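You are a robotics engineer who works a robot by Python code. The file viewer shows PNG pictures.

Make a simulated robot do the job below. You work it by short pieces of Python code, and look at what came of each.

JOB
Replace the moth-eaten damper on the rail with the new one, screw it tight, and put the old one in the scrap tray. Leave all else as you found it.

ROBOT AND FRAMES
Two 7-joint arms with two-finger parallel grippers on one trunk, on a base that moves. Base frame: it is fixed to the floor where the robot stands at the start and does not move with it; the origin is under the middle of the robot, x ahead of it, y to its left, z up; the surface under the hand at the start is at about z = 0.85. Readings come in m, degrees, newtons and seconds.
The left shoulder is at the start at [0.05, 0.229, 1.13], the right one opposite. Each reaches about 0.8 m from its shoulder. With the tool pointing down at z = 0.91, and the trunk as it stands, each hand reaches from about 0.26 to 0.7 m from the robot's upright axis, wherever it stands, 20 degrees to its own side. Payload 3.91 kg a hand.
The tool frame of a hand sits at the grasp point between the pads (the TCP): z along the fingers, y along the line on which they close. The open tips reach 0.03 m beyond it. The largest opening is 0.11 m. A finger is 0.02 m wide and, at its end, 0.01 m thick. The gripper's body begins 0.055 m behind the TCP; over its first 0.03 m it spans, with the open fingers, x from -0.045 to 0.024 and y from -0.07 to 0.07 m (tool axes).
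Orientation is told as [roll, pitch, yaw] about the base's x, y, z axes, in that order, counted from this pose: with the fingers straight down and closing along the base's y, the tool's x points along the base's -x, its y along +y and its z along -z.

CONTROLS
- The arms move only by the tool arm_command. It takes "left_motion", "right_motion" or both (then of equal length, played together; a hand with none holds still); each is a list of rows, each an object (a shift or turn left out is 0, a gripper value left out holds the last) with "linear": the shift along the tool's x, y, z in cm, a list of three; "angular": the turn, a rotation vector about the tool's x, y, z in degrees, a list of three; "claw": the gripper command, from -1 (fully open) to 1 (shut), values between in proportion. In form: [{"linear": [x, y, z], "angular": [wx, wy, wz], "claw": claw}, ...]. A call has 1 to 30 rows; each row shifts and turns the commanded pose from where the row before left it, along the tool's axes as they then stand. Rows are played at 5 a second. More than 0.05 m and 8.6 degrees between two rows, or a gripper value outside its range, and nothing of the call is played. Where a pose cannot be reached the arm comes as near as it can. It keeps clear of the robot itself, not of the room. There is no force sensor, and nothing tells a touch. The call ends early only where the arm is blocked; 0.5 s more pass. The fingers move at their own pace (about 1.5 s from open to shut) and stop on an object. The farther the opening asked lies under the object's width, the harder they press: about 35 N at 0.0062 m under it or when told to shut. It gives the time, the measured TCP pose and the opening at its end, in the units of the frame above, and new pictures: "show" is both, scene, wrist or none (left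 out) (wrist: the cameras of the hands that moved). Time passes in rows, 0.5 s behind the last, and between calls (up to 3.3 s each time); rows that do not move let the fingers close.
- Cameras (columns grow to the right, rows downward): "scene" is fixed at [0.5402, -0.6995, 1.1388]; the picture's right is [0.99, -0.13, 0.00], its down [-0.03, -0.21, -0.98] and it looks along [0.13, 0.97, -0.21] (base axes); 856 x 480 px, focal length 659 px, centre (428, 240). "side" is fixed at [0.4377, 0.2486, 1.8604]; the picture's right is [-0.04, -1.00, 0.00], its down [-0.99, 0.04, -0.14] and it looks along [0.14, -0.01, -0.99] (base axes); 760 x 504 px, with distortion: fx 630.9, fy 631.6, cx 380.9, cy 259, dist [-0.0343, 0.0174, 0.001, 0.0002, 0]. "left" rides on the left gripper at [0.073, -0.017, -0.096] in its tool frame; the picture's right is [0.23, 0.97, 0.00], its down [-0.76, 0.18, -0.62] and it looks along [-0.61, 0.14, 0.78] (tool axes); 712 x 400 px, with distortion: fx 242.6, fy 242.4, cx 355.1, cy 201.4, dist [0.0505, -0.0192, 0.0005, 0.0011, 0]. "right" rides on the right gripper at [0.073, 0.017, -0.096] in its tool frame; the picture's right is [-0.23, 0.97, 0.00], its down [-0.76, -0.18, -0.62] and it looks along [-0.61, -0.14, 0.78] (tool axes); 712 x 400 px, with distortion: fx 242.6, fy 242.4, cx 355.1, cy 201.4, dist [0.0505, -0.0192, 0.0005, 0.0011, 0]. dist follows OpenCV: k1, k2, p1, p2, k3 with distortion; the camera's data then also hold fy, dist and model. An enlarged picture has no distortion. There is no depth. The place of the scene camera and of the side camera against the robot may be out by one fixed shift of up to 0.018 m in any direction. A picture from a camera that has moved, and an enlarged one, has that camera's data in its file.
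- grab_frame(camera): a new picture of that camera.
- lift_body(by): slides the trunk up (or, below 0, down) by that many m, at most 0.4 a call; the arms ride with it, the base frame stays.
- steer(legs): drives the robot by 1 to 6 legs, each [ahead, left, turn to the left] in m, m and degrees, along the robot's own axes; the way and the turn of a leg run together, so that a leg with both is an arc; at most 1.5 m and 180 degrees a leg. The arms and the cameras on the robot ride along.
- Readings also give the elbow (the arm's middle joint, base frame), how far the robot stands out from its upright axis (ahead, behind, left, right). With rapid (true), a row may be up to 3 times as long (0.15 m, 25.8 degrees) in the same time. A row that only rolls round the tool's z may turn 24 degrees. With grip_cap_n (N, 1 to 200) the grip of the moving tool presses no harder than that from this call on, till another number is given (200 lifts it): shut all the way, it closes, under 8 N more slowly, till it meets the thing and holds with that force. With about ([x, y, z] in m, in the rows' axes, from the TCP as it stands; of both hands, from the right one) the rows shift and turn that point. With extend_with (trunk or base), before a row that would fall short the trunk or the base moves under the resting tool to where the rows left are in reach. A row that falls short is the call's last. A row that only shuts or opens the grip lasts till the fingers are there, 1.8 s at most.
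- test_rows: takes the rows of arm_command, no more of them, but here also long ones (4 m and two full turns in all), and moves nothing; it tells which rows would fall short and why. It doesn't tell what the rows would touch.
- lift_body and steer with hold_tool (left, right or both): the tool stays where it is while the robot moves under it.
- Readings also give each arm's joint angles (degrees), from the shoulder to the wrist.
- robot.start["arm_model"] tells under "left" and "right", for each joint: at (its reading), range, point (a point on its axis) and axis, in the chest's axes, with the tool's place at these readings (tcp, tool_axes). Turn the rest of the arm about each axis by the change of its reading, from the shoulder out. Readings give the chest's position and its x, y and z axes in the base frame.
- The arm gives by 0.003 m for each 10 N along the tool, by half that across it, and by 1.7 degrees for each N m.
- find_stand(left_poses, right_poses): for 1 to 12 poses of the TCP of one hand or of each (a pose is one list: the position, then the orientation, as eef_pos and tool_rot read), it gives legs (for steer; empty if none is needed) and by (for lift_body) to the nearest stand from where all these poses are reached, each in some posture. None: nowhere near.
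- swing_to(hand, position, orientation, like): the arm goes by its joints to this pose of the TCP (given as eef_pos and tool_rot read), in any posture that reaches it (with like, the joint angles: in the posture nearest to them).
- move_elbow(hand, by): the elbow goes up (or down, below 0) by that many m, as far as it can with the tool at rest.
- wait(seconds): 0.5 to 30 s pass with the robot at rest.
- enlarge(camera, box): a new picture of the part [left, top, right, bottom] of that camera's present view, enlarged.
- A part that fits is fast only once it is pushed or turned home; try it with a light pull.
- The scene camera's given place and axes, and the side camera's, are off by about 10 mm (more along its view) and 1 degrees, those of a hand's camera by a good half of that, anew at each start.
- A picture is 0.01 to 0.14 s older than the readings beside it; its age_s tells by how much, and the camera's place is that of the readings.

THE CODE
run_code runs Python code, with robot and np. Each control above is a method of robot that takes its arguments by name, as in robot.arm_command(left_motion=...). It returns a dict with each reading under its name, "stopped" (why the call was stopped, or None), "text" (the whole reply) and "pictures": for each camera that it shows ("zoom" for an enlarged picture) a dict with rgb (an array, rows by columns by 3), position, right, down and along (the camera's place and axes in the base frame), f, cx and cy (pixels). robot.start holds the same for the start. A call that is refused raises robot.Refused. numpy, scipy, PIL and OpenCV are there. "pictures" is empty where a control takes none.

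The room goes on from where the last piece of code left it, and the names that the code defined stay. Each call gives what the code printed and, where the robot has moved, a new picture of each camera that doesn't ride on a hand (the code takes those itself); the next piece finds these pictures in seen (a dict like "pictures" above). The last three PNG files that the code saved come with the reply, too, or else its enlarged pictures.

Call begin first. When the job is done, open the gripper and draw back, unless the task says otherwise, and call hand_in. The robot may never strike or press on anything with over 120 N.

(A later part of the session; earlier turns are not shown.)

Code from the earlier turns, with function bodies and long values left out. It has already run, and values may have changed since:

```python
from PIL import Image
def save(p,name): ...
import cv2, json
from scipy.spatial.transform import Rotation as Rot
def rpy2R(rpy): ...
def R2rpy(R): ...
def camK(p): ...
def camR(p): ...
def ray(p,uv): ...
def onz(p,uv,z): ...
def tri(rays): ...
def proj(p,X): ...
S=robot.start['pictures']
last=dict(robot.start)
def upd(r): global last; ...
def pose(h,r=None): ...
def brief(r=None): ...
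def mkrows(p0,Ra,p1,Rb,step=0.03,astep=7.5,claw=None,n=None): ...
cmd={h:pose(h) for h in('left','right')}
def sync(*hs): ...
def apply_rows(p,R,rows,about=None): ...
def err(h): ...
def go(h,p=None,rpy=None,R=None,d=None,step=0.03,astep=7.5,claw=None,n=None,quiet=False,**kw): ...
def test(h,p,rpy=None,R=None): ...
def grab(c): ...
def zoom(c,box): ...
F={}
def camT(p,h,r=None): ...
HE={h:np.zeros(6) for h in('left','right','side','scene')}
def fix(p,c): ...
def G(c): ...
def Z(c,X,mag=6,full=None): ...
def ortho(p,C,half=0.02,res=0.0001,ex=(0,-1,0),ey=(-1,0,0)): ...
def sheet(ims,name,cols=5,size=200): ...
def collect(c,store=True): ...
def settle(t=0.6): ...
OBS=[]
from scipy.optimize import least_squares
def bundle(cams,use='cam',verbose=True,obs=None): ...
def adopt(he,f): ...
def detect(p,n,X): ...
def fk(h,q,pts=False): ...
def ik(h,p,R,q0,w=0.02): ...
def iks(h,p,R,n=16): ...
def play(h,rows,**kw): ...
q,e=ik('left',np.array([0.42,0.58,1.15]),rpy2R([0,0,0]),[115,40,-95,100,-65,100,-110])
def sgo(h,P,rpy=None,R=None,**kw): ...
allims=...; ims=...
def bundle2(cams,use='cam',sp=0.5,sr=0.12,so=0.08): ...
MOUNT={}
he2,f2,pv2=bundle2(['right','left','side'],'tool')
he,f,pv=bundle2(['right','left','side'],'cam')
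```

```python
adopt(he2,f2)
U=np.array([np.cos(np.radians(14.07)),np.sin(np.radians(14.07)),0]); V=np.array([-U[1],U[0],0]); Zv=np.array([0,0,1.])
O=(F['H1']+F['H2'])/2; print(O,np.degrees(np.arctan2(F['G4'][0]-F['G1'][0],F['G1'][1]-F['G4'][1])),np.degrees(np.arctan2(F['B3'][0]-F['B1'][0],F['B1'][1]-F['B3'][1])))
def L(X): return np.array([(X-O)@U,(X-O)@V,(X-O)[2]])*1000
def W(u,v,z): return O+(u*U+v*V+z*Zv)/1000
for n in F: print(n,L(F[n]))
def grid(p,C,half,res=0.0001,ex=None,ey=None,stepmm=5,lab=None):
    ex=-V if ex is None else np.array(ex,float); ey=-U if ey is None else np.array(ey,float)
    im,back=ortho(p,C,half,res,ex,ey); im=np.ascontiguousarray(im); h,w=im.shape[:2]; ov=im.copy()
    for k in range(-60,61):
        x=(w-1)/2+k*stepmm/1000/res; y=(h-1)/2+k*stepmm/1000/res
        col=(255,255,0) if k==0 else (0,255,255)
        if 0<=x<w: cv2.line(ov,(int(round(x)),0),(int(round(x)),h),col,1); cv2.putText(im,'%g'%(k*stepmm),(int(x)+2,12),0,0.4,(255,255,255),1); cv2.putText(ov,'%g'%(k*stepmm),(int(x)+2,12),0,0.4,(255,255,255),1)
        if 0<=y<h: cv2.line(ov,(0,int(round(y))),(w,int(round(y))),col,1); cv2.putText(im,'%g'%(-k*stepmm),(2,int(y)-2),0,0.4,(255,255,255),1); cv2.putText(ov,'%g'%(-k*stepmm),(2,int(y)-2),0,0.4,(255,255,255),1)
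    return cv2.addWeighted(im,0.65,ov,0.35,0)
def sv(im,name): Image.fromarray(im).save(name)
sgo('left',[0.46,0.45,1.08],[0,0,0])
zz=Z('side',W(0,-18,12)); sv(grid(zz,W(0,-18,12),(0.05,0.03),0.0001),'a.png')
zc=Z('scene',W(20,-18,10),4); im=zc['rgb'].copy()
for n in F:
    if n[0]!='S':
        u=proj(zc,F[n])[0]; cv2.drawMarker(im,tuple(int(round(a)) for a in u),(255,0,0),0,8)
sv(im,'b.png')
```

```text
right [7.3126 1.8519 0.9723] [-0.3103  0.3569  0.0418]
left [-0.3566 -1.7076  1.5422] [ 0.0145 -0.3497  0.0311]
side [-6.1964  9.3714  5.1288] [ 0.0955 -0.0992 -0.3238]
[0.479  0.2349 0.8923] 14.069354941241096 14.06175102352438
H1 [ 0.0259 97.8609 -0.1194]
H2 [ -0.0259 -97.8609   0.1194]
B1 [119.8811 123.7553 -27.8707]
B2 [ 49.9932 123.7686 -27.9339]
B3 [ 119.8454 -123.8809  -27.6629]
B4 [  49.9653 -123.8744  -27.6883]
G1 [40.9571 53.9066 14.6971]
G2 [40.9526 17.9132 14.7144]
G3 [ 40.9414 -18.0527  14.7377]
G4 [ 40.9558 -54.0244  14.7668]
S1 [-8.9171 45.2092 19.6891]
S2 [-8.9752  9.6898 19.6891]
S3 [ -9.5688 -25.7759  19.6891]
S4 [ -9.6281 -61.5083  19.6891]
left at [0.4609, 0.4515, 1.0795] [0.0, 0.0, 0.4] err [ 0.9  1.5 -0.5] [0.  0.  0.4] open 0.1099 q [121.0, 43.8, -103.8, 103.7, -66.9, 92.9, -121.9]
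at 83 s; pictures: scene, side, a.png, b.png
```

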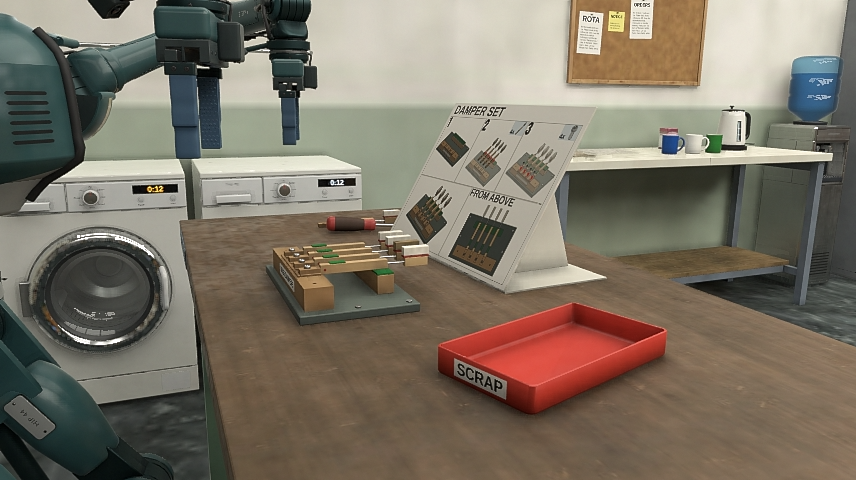

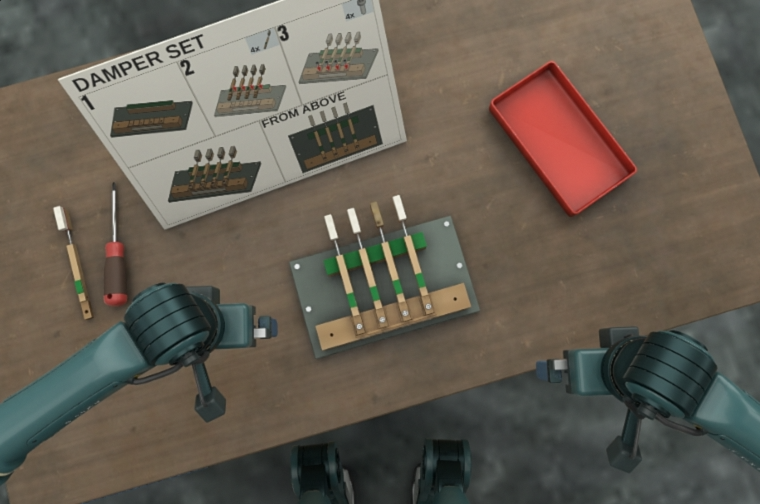

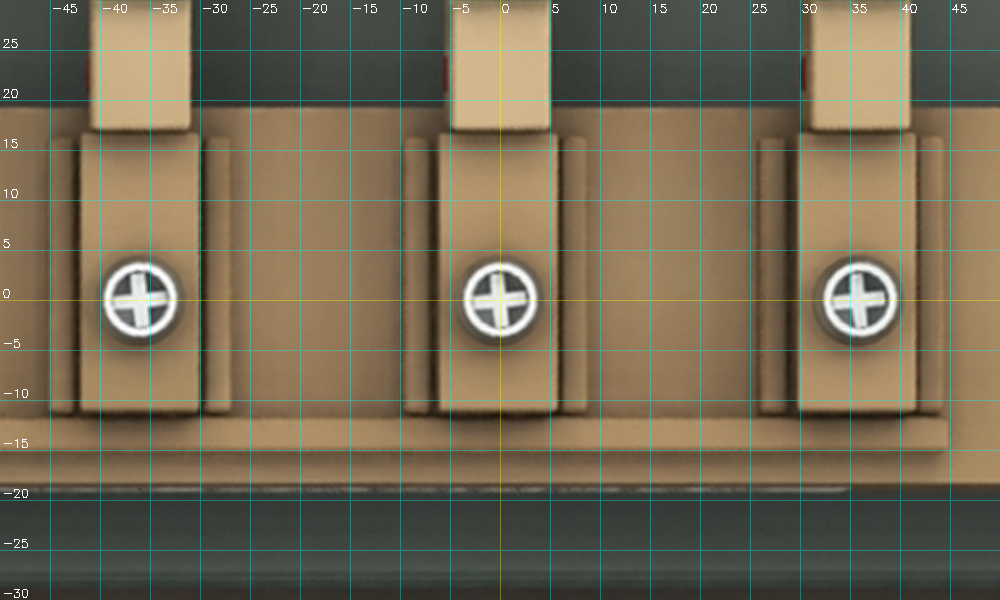

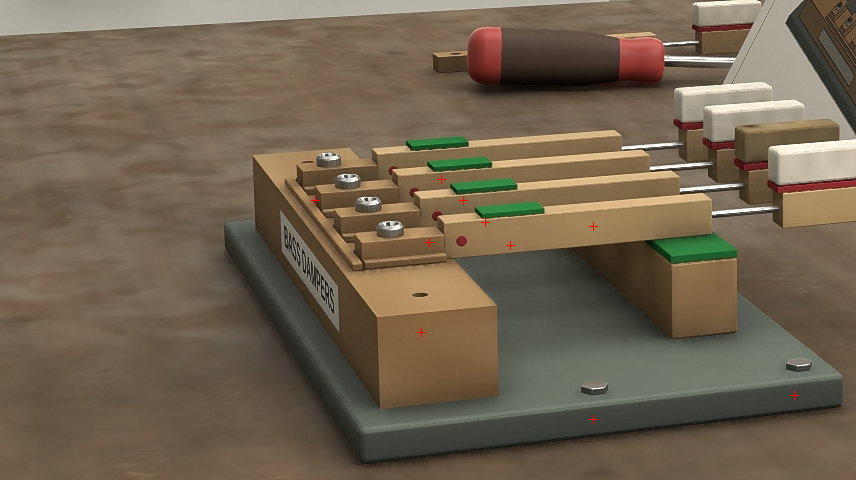

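```python
clicks={'H2':(420.5,295),'H1':(309.5,162.5),'G1':(437.5,141.5),'G2':(460,161),'G3':(483.8,183.2),'G4':(509.5,207.5),'B4':(594.5,385.3),'B3':(799,362.3)}
raw=dict(zc['raw']); 
def f(e):
    HE['scene']=e; q=fix(raw,'scene'); return np.r_[np.concatenate([proj(q,F[n])[0]-c for n,c in clicks.items()]),e[:3]/0.015*0.5,e[3:]/0.02*0.5]
s=least_squares(f,np.zeros(6),x_scale=0.001); HE['scene']=s.x; print(s.x[:3]*1000,np.degrees(s.x[3:]),s.fun)
zc=Z('scene',W(20,-18,10),6); 
sv(grid(zc,W(20,-18,10),(0.05,0.025),0.0001,U,-Zv),'a.png')
sgo('left',[0.56,0.66,1.02],[0,0,0]); settle()
pl=G('left'); save(pl,'b.png')
zl=Z('left',[0.61,0.70,0.86],2.2); sv(grid(zl,[0.61,0.70,0.866],(0.08,0.13),0.00025,(0,-1,0),(-1,0,0),10),'c.png')
```

```text
[-10.9289   4.7433  15.3021] [-0.49    0.5369 -0.5069] [-0.6119 -0.0244 -0.7046 -0.4185  0.4308 -0.6009  0.2716  0.725   0.3408  0.7784  0.3206  0.3286  0.0408 -0.3748 -0.0693 -0.4102 -0.3643  0.1581  0.5101
 -0.2138  0.2343 -0.2212]
left at [0.5589, 0.6592, 1.0193] [-0.1, 0.1, 0.4] err [-1.1 -0.8 -0.7] [-0.1  0.1  0.4] open 0.1099 q [111.3, 53.7, -109.4, 73.7, -77.5, 91.7, -161.7]
at 86 s; pictures: scene, side, a.png, b.png, c.png
```

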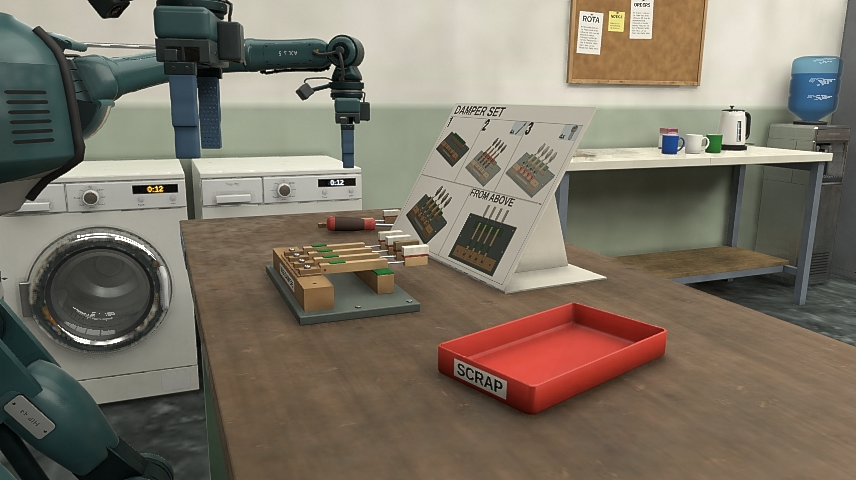

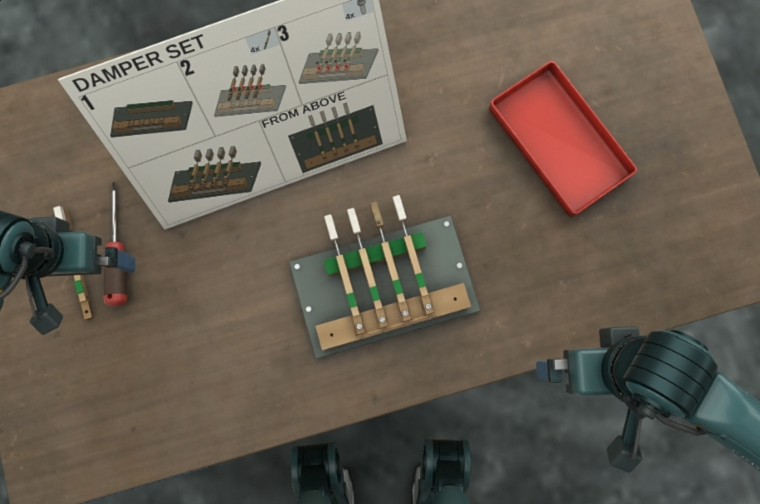

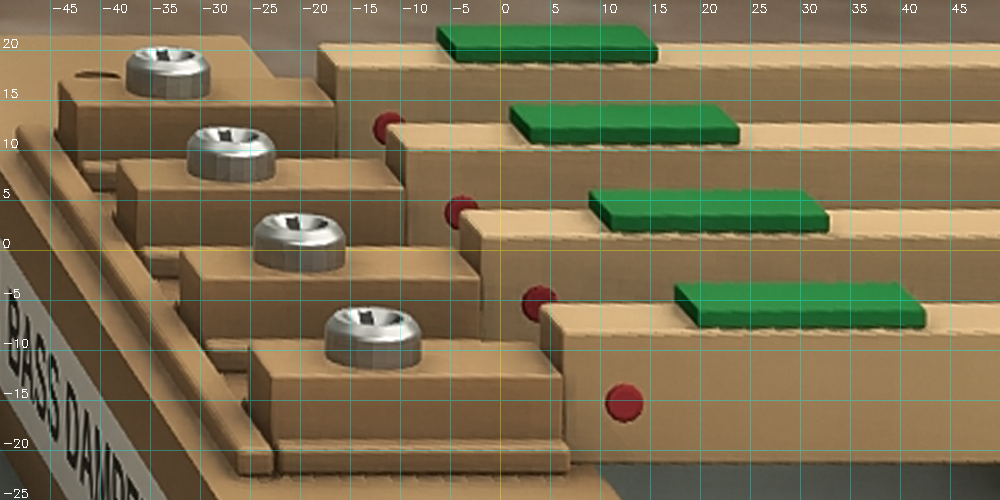

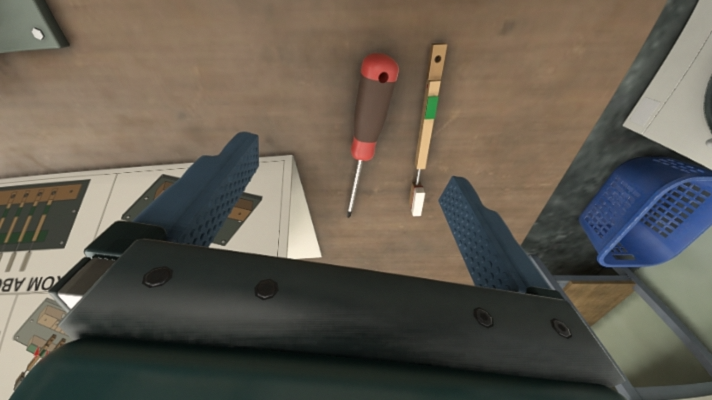

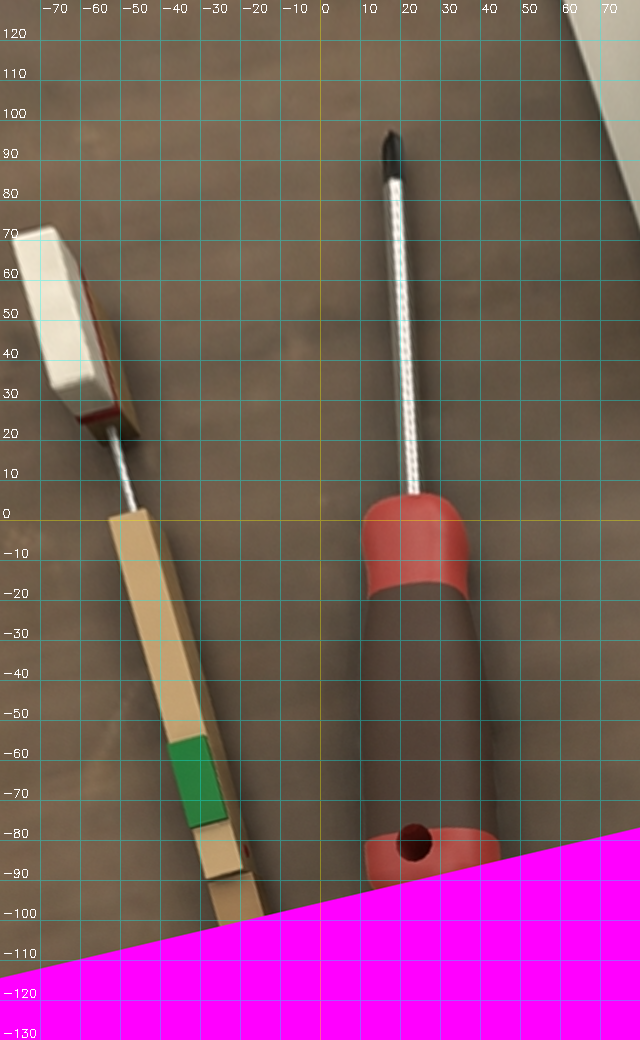

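```python
a=np.radians(3.3); SDu=np.array([np.cos(a),np.sin(a),0]); SDv=np.array([-np.sin(a),np.cos(a),0]); SDc=np.array([0.61,0.6765,0.866])
sv(grid(pl,SDc,(0.04,0.115),0.00025,-SDv,-SDu,10),'b.png')
zc=Z('scene',SDc,6); sv(grid(zc,SDc,(0.12,0.04),0.0002,SDu,-Zv,10),'a.png')
sgo('left',[0.575,0.70,0.97],[0,0,3.3]); settle()
pl2=G('left'); sv(grid(pl2,SDc,(0.04,0.115),0.00025,-SDv,-SDu,10),'c.png')
```

```text
left at [0.575, 0.6986, 0.9699] [0.0, 0.1, 3.0] err [ 0.  -1.4 -0.1] [-0.   0.1 -0.3] open 0.1099 q [104.6, 53.2, -109.9, 64.8, -78.6, 86.5, -167.2]
at 87 s; pictures: scene, side, b.png, a.png, c.png
```

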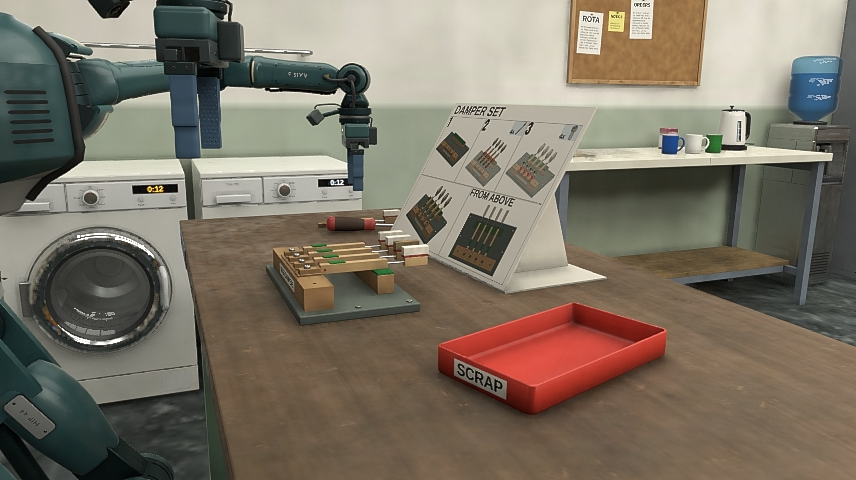

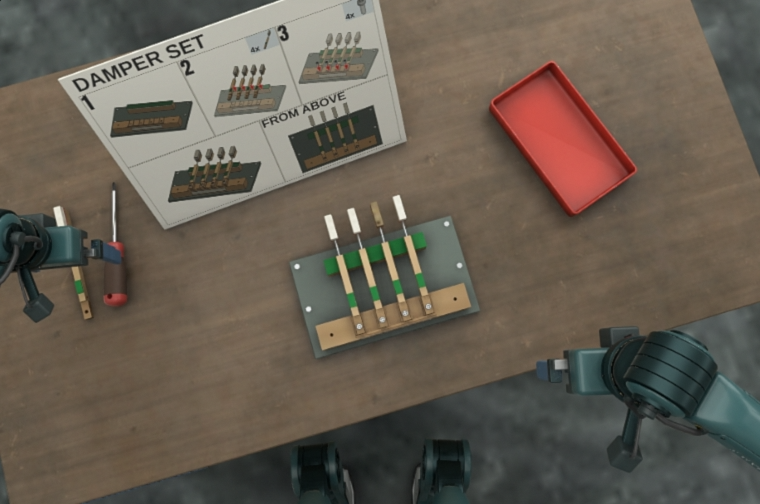

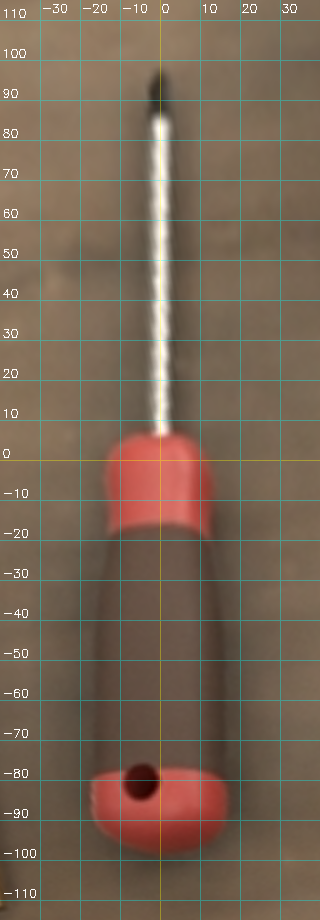

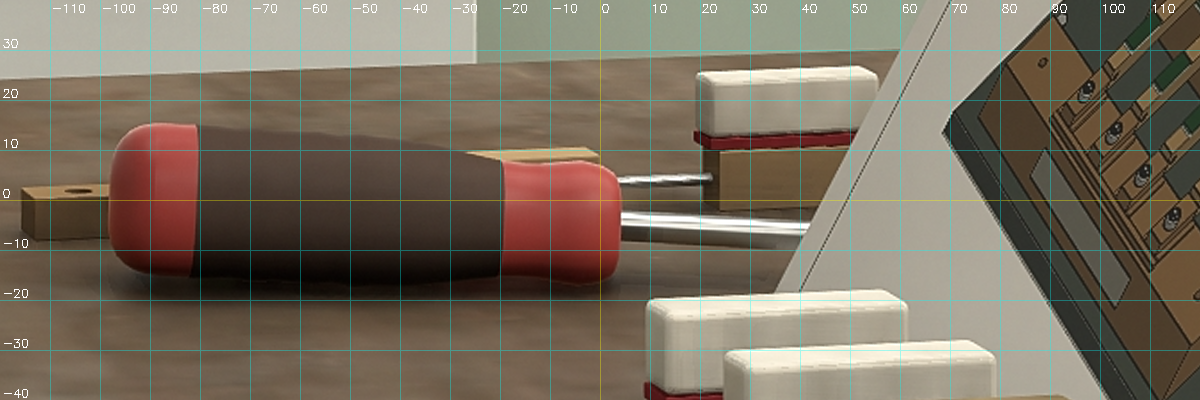

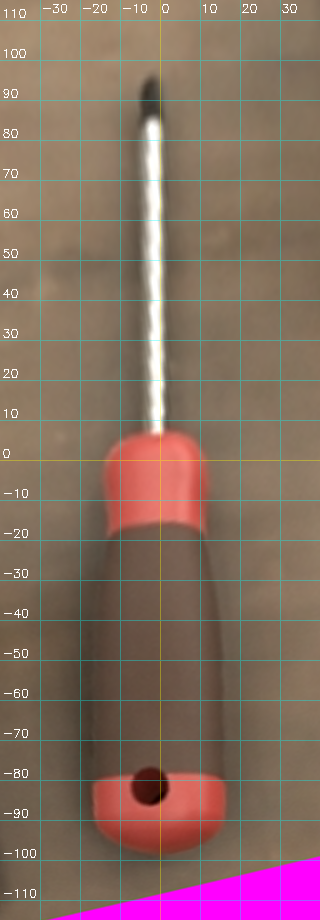

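```python
def cl(w): return float(np.clip(1-w/0.055,-1,1))
def grip(h,w,**kw):
    r=play(h,[{'claw':cl(w)}],**kw); print(h,'opening',r[h+'_opening']); return r
Rg=rpy2R([0,3.3,3.3])
SDgrasp=SDc-0.012*SDu+0.0003*SDv; SDgrasp[2]=0.862
Pg=SDgrasp-0.0215*Rg[:,2]; print(Pg,test('left',Pg,R=Rg))
grip('left',0.056)
go('left',Pg+[0,0,0.04],R=Rg); settle()
pl=G('left'); save(pl,'a.png')
sv(grid(pl,SDc-[0,0,0.004],(0.05,0.115),0.00025,-SDv,-SDu,10),'b.png')
zc=Z('scene',SDc+[0,0,0.02],6); sv(grid(zc,SDc,(0.12,0.07),0.00025,SDu,-Zv,10),'c.png')
```

```text
[0.5992 0.6762 0.8835] every row is in reach
left opening 0.0562
left at [0.5994, 0.6756, 0.9217] [0.1, 3.2, 3.6] err [ 0.2 -0.6 -1.8] [ 0.1 -0.1  0.3] open 0.0562 q [97.3, 44.7, -109.5, 54.5, -76.8, 84.6, -168.6]
at 90 s; pictures: scene, side, a.png, b.png, c.png
```

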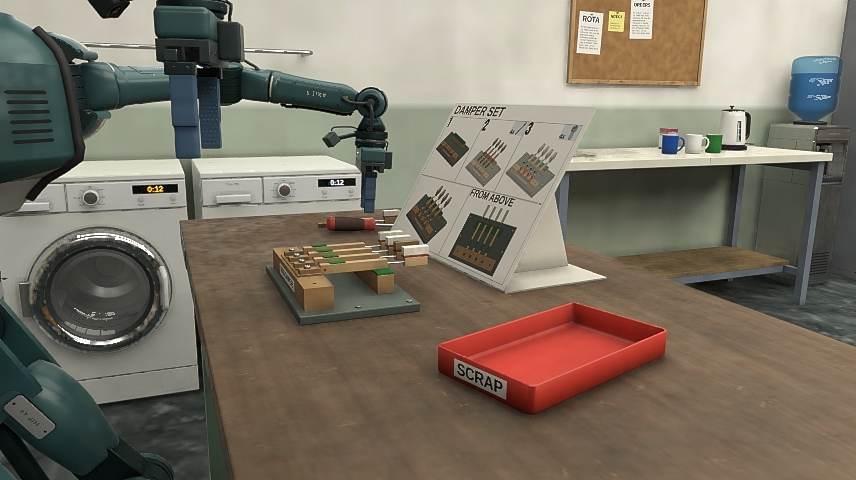

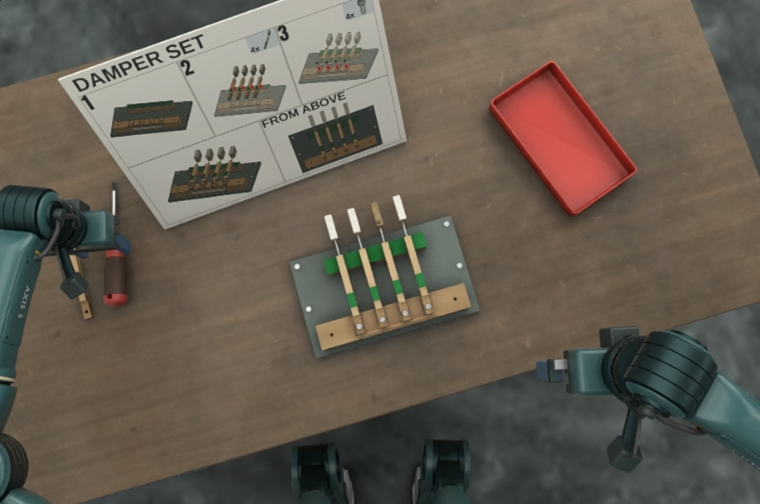

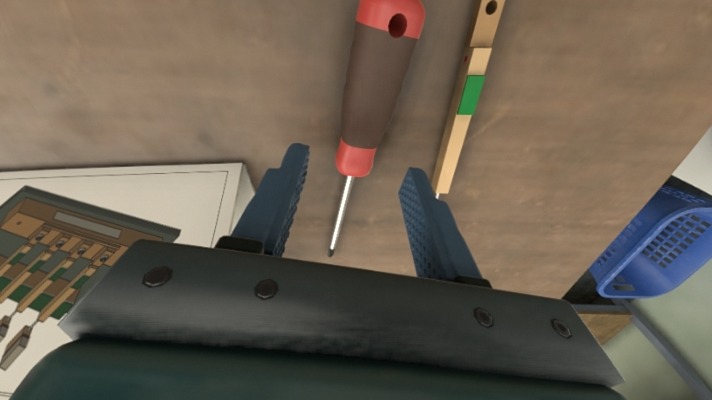

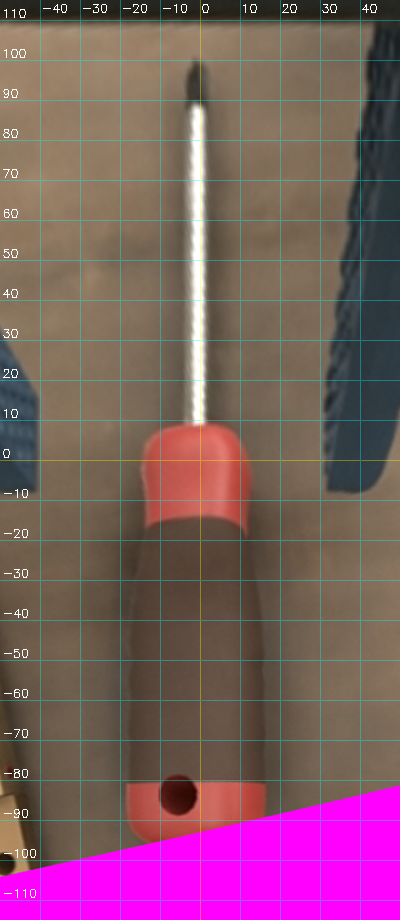

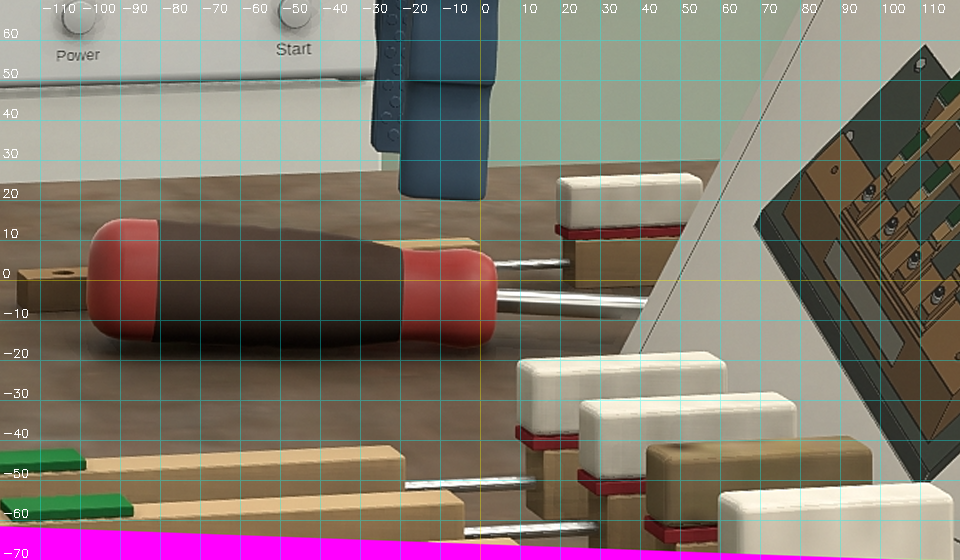

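```python
Pg=Pg+[0,0.0007,0.0005]
go('left',Pg,R=Rg,step=0.01); settle()
grip('left',0.0); settle(); print(last['left_opening'],err('left'))
save(G('left'),'a.png')
go('left',d=[0,0,0.03],step=0.01); go('left',d=[-0.04,0,0.07]); settle()
save(G('left'),'b.png')
X=cmd['left'][0]+0.0215*Rg[:,2]; zc=Z('scene',X,5); sv(grid(zc,X,(0.12,0.06),0.00025,SDu,-Zv,10),'c.png')
```

```text
left at [0.5989, 0.6778, 0.8828] [0.1, 3.2, 3.5] err [-0.3  0.9 -1.2] [ 0.1 -0.1  0.2] open 0.0562 q [92.7, 43.9, -109.4, 52.9, -77.1, 80.5, -169.3]
left opening 0.0266
0.0266 (array([-0.3382,  1.02  , -0.9643]), array([ 0.1056, -0.0939,  0.1943]))
left at [0.5995, 0.6765, 0.9128] [0.1, 3.2, 3.5] err [ 0.3 -0.4 -1.2] [ 0.1 -0.1  0.2] open 0.0266 q [98.1, 44.3, -112.5, 54.3, -74.8, 83.0, -169.0]
left at [0.5608, 0.6782, 0.9834] [0.2, 3.2, 3.6] err [ 1.6  1.3 -0.6] [ 0.2 -0.1  0.3] open 0.0266 q [107.9, 52.8, -111.2, 68.7, -76.7, 90.7, -162.8]
at 96 s; pictures: scene, side, a.png, b.png, c.png
```

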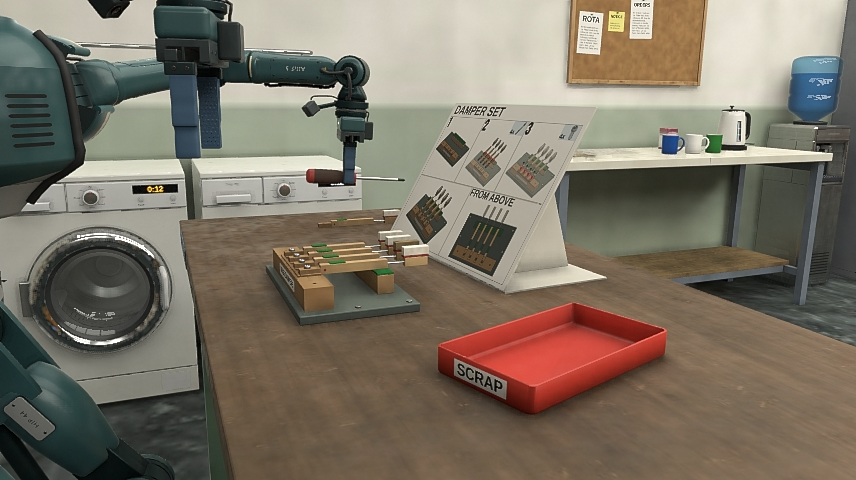

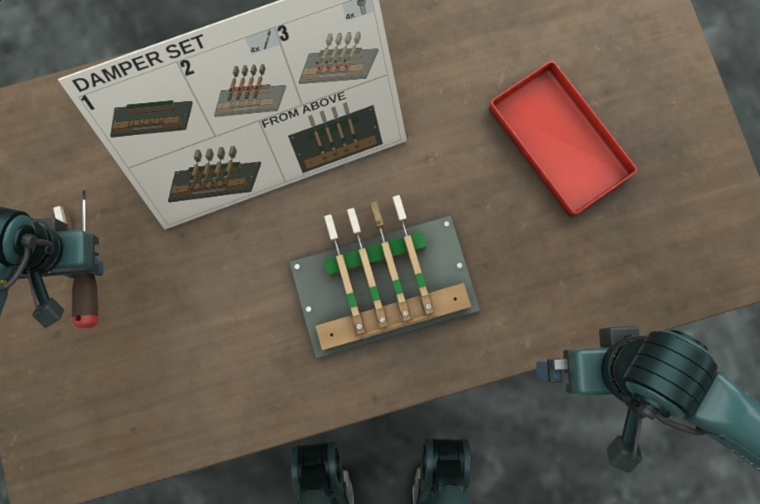

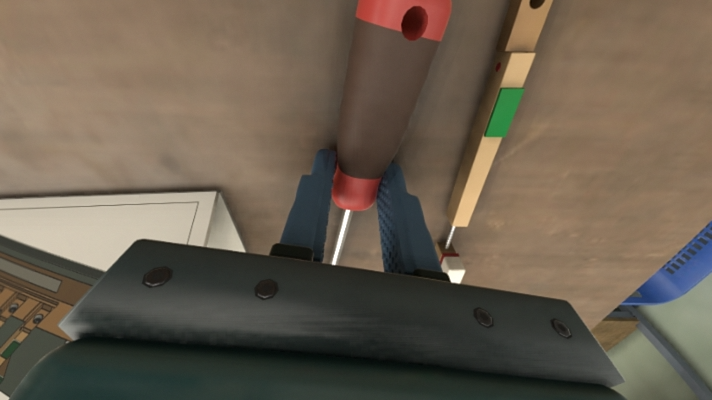

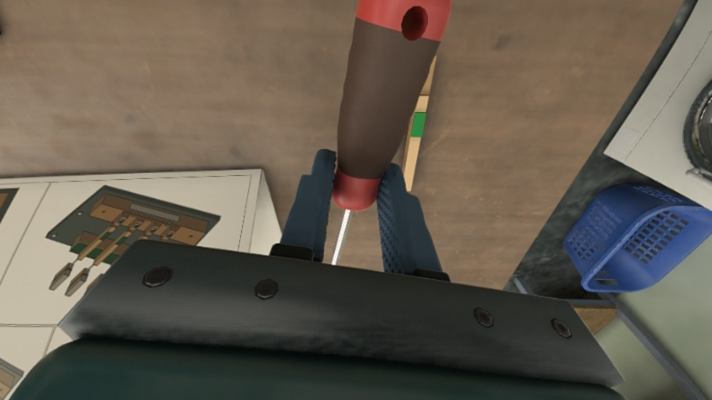

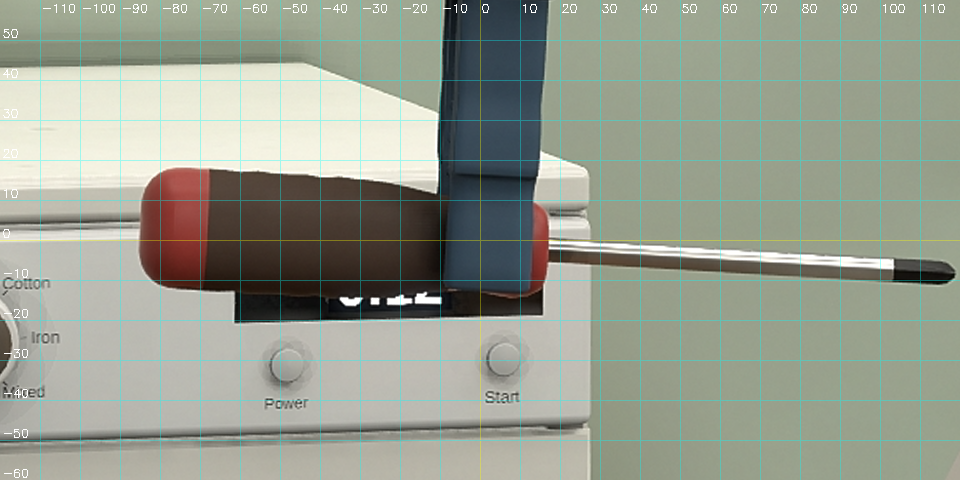

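```python
def Rh(psi,el=0):
    z=np.array([np.cos(np.radians(psi))*np.cos(np.radians(el)),np.sin(np.radians(psi))*np.cos(np.radians(el)),np.sin(np.radians(el))])
    y=np.cross(z,Zv); y/=np.linalg.norm(y); return np.c_[np.cross(y,z),y,z]
go('left',[0.48,0.55,1.08],[0,0,0])
for psi in(-30,-50,-70,-90):
    P=np.array([0.46,0.36,1.08]); print(psi,test('left',P,R=Rh(psi))); iks('left',P,Rh(psi),6)
```

```text
left at [0.4789, 0.5501, 1.0804] [0.2, 0.1, 0.2] err [-1.1  0.1  0.4] [0.2 0.1 0.2] open 0.0266 q [120.1, 55.1, -104.3, 98.9, -71.7, 98.2, -136.9]
-30 left hand would fall short: row 20 (row 20: joint 4 at its end (1 is at the shoulder); short by 0.003 m and 3.0 degrees; the last pose is in reach with the trunk moved by 0.05 m; with extend_with the robot looks for a place from which the rows are in reach)
-50 every row is in reach
[  13.   22.   -7.  137. -121.   54.  -13.] margin 7 elbow [0.17 0.6  0.85]
[  20.   43.  -20.  137. -126.   34.    6.] margin 7 elbow [0.17 0.7  0.92]
[-43. 135.  22. 137. 122.  46. 159.] margin 7 elbow [0.24 0.71 1.28]
[  41.   63.  -48.  137.   23.  -19. -132.] margin 7 elbow [0.19 0.76 1.02]
[ 85.  69. -97. 137. -28. -19. -70.] margin 7 elbow [0.21 0.77 1.12]
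[  16.  -23.   14.  137. -130.   92.  -40.] margin 0 elbow [0.18 0.38 0.86]
-70 every row is in reach
[ 23.  39. -15. 124. -80.  45. -35.] margin 20 elbow [0.19 0.69 0.91]
[ 23.  39. -15. 124. -80.  45. -35.] margin 20 elbow [0.19 0.69 0.91]
[ 35.  57. -35. 124. -61.  27. -46.] margin 20 elbow [0.2  0.75 0.99]
[ 69.  68. -77. 124.  -7.  15. -93.] margin 20 elbow [0.21 0.77 1.09]
-90 every row is in reach
[ 30.  28. -11. 109. -66.  72. -48.] margin 35 elbow [0.23 0.63 0.9 ]
[ 31.  32. -14. 109. -62.  68. -50.] margin 35 elbow [0.23 0.65 0.91]
[ 82.  62. -89. 109.  -1.  43. -97.] margin 35 elbow [0.24 0.76 1.11]
at 97 s; pictures: scene, side
```

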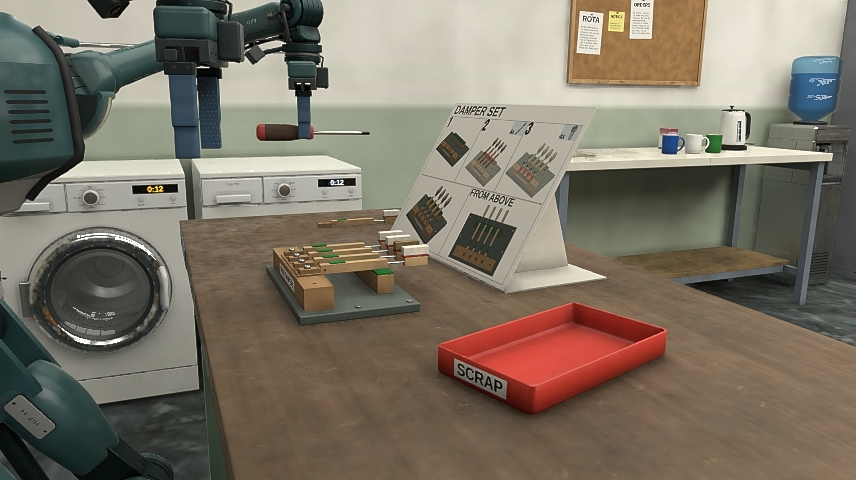

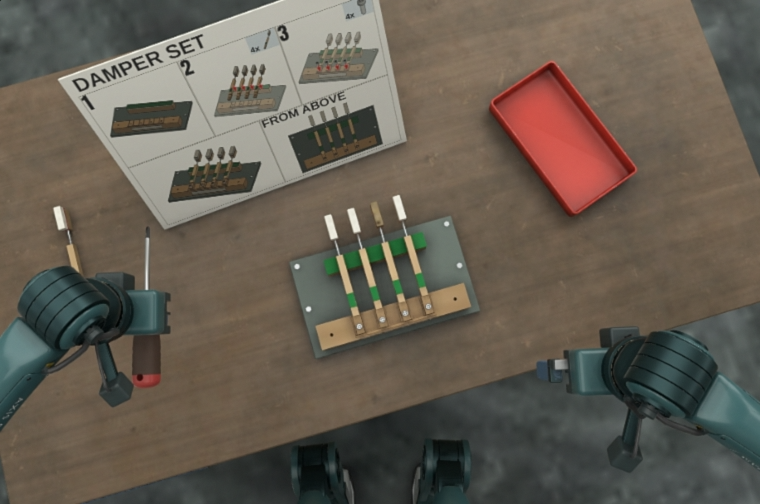

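```python
PH=np.array([0.44,0.31,1.08]); RH=Rh(-90)
print(test('left',PH,R=RH))
go('left',PH,R=RH,astep=6); settle(1)
print(last['left_elbow'])
X=PH+0.0215*RH[:,2]
zc=Z('scene',X-[0,0,0.017],2.8); sv(grid(zc,X,(0.04,0.125),0.00025,(1,0,0),-Zv,10),'a.png')
zs_=Z('side',X,6); sv(grid(zs_,X+[0,0,0.07],(0.06,0.04),0.0002,(0,-1,0),(-1,0,0),10),'b.png')
print(test('right',X+[0,0,0.16],[0,0,0]))
```

```text
every row is in reach
left at [0.4403, 0.31, 1.0784] [6.8, 89.8, 97.1] err [ 0.3 -0.  -1.6] [0.2 0.  0.3] open 0.0266 q [84.0, 57.1, -92.7, 114.8, 2.2, 32.1, -100.1]
[0.2637, 0.7408, 1.1091]
every row is in reach
at 103 s; pictures: scene, side, a.png, b.png
```

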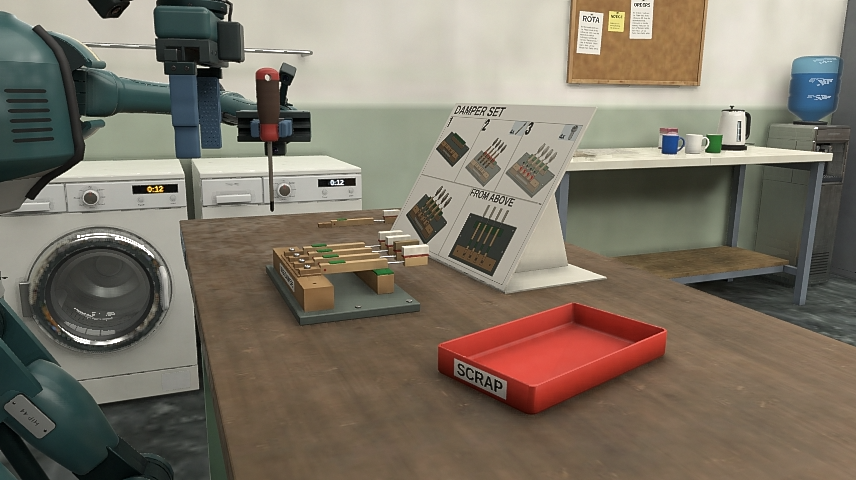

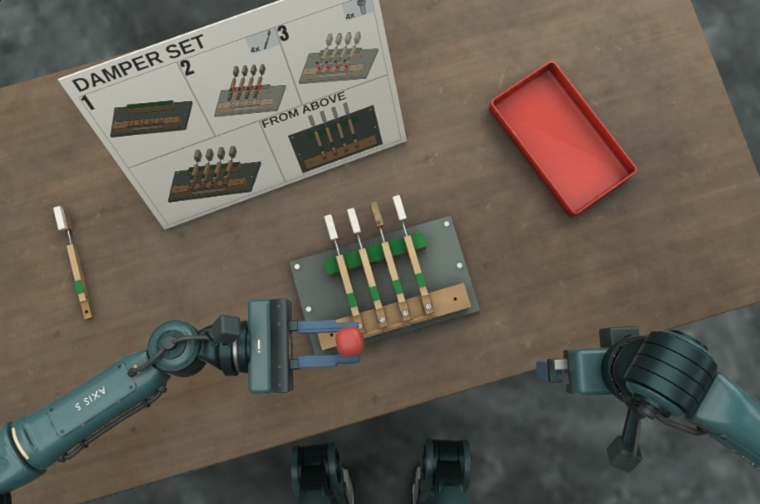

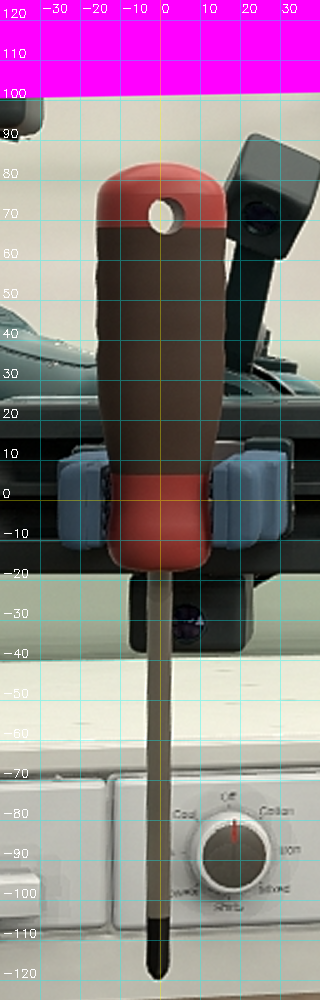

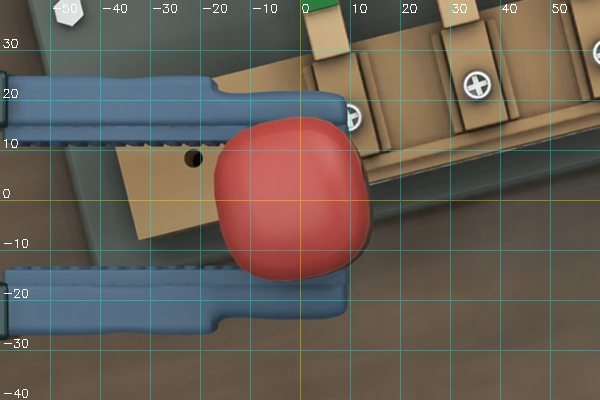

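```python
XH=X+[0.0003,0.001,0]
grip('right',0.06)
sgo('right',[0.41,0.12,1.215],[0,0,5])
sgo('right',XH+[0,0,0.135],[0,0,13]); settle()
save(G('right'),'b.png')
zc=Z('scene',XH+[0,0,0.08],4); sv(grid(zc,XH,(0.06,0.15),0.0003,(1,0,0),-Zv,10)[:560],'a.png')
save(G('left'),'c.png')
```

```text
right opening 0.0596
right at [0.4104, 0.1201, 1.2154] [0.1, 0.1, 4.7] err [0.4 0.1 0.4] [ 0.1  0.1 -0.3] open 0.0596 q [132.1, 35.6, -92.9, 95.4, -52.7, 107.6, -119.7]
right at [0.4408, 0.2889, 1.217] [0.1, 0.3, 12.7] err [ 0.5 -0.6  2. ] [ 0.   0.3 -0.3] open 0.0596 q [128.5, 5.5, -91.5, 70.4, -53.7, 104.3, -123.7]
at 108 s; pictures: scene, side, b.png, a.png, c.png
```

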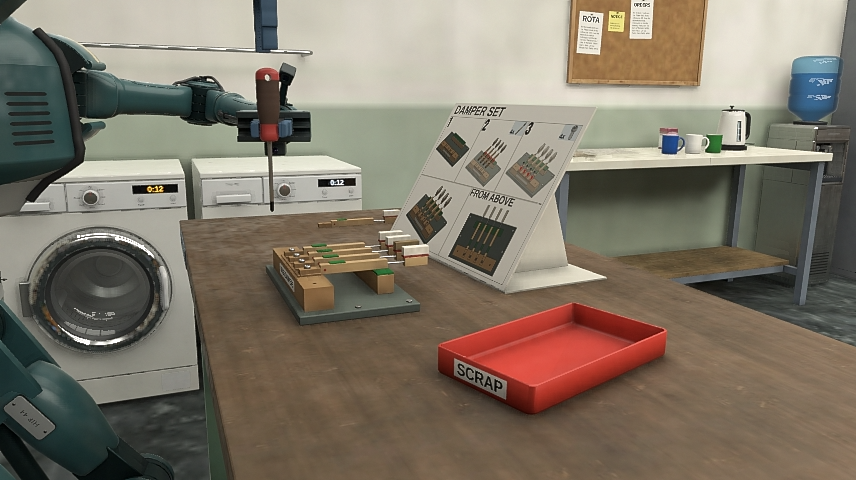

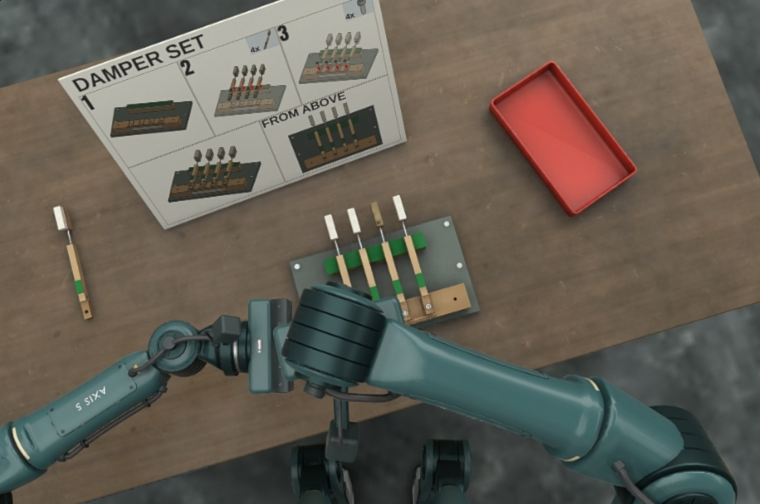

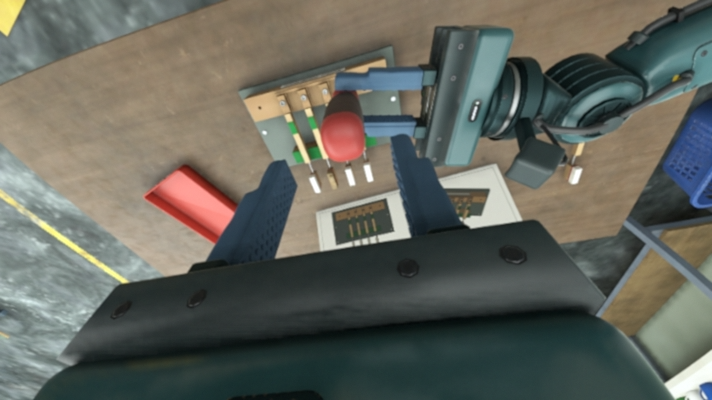

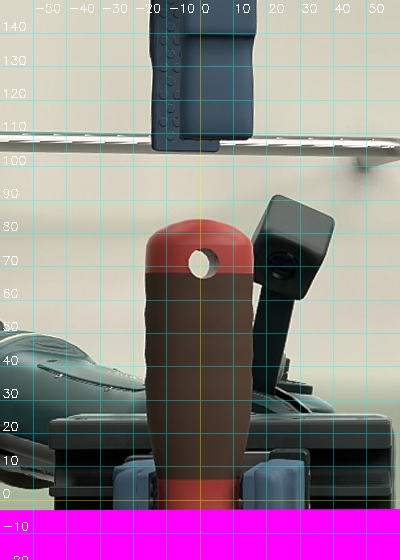

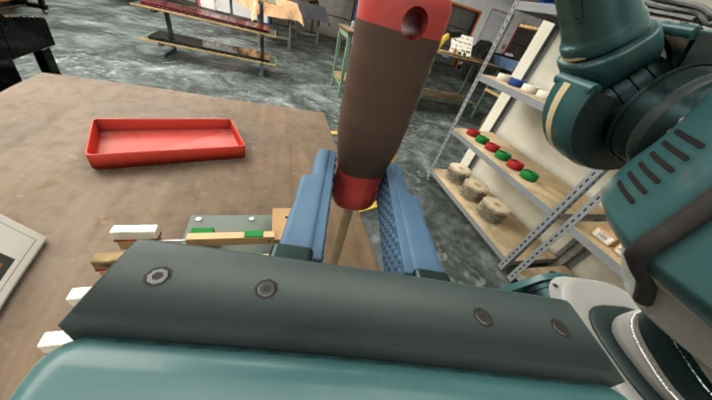

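```python
print(test('right',XH+[0,0,0.05],[0,0,13]))
go('right',XH+[0,0,0.05],[0,0,13],step=0.015); settle(1)
def toolgrid(c,h,C,half,res,ex,ey,step=5,mag=None):
    p,R=pose(h); Cw=p+R@np.array(C); pic=G(c) if mag is None else Z(c,Cw,mag)
    return grid(pic,Cw,half,res,R@np.array(ex,float),R@np.array(ey,float),step)
sv(toolgrid('right','right',[0,0,0.06],(0.05,0.115),0.00025,(0,-1,0),(0,0,1),10),'b.png')
zc=Z('scene',XH+[0,0,0.05],4); sv(grid(zc,XH,(0.06,0.15),0.0003,(1,0,0),-Zv,10)[:660],'a.png')
save(G('left'),'c.png')
```

```text
every row is in reach
right at [0.441, 0.2887, 1.1296] [0.2, 0.2, 12.7] err [ 0.7 -0.8 -0.4] [ 0.2  0.2 -0.3] open 0.0596 q [122.3, 9.1, -95.8, 83.8, -58.1, 93.1, -118.8]
at 110 s; pictures: scene, side, b.png, a.png, c.png
```

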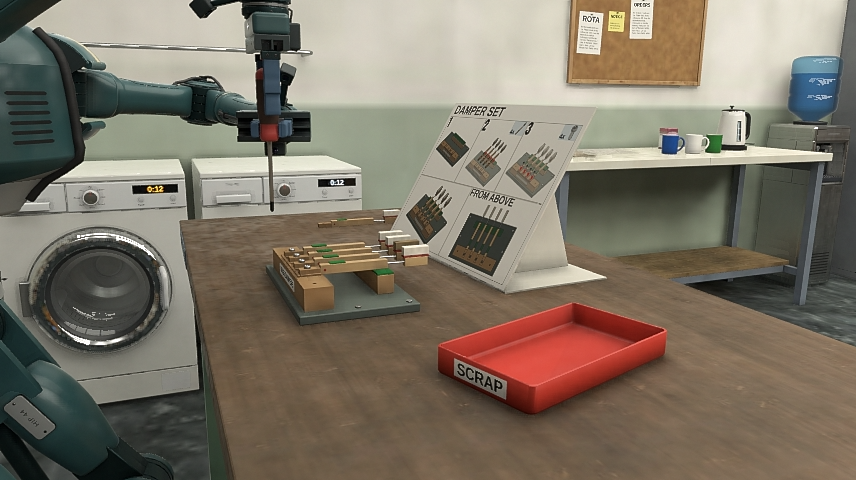

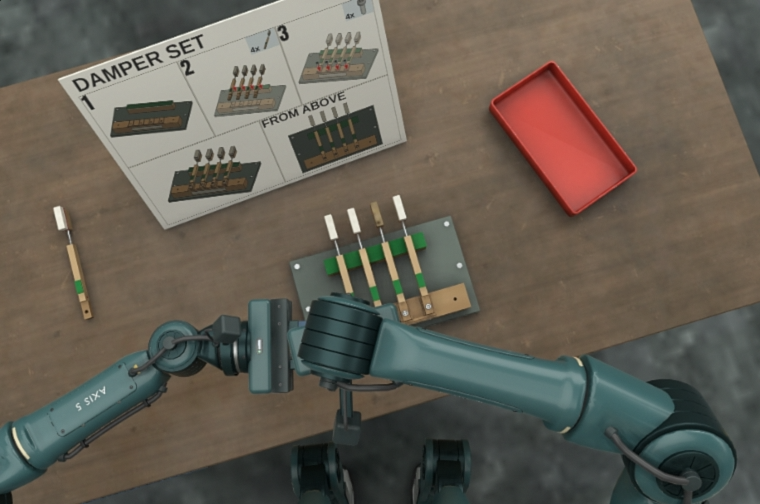

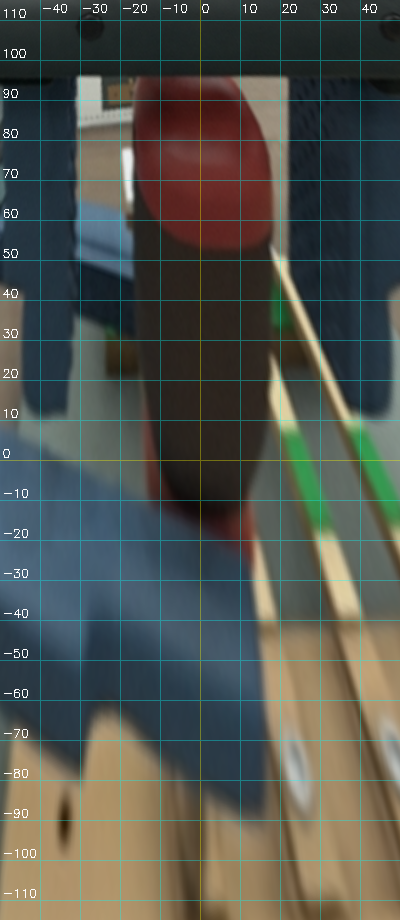

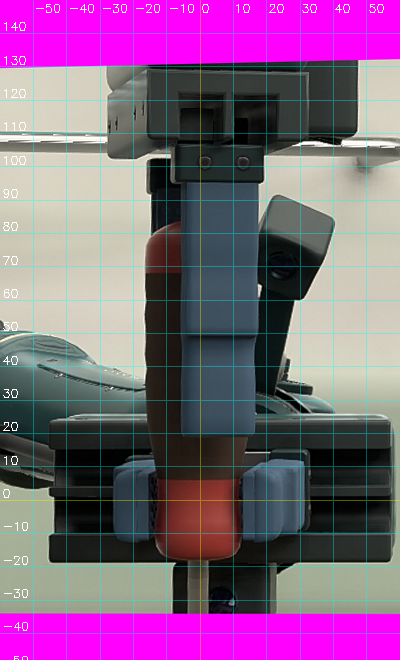

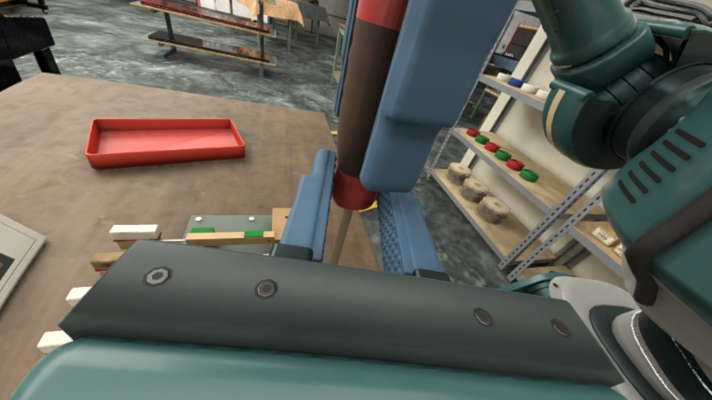

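```python
grip('right',0.0); settle(); print(last['right_opening'],err('right'),err('left'))
grip('left',0.06); settle(); print(last['right_opening'],err('right'))
go('left',d=[0,0.09,0],step=0.02); settle()
sv(toolgrid('right','right',[0,0,0.17],(0.02,0.02),0.00005,(0,-1,0),(0,0,1),1,6),'b.png')
zc=Z('scene',XH+[0,0,-0.015],2.8); sv(grid(zc,XH,(0.05,0.13),0.00025,(1,0,0),-Zv,10),'a.png')
save(G('left'),'c.png')
```

```text
right opening 0.0289
0.0289 (array([ 0.8, -0.9, -0.2]), array([ 0.1505,  0.2395, -0.3003])) (array([ 0.1,  0.2, -1.1]), array([ 0.4846, -0.1231,  0.3   ]))
left opening 0.0594
0.0289 (array([ 0.9, -1. , -0.4]), array([ 0.1505,  0.2395, -0.3003]))
left at [0.4383, 0.4003, 1.0795] [-14.8, 89.6, 75.4] err [-1.7  0.3 -0.5] [ 0.4 -0.1  0.2] open 0.0594 q [83.8, 69.5, -92.3, 111.9, 0.6, 47.4, -98.9]
at 115 s; pictures: scene, side, b.png, a.png, c.png
```

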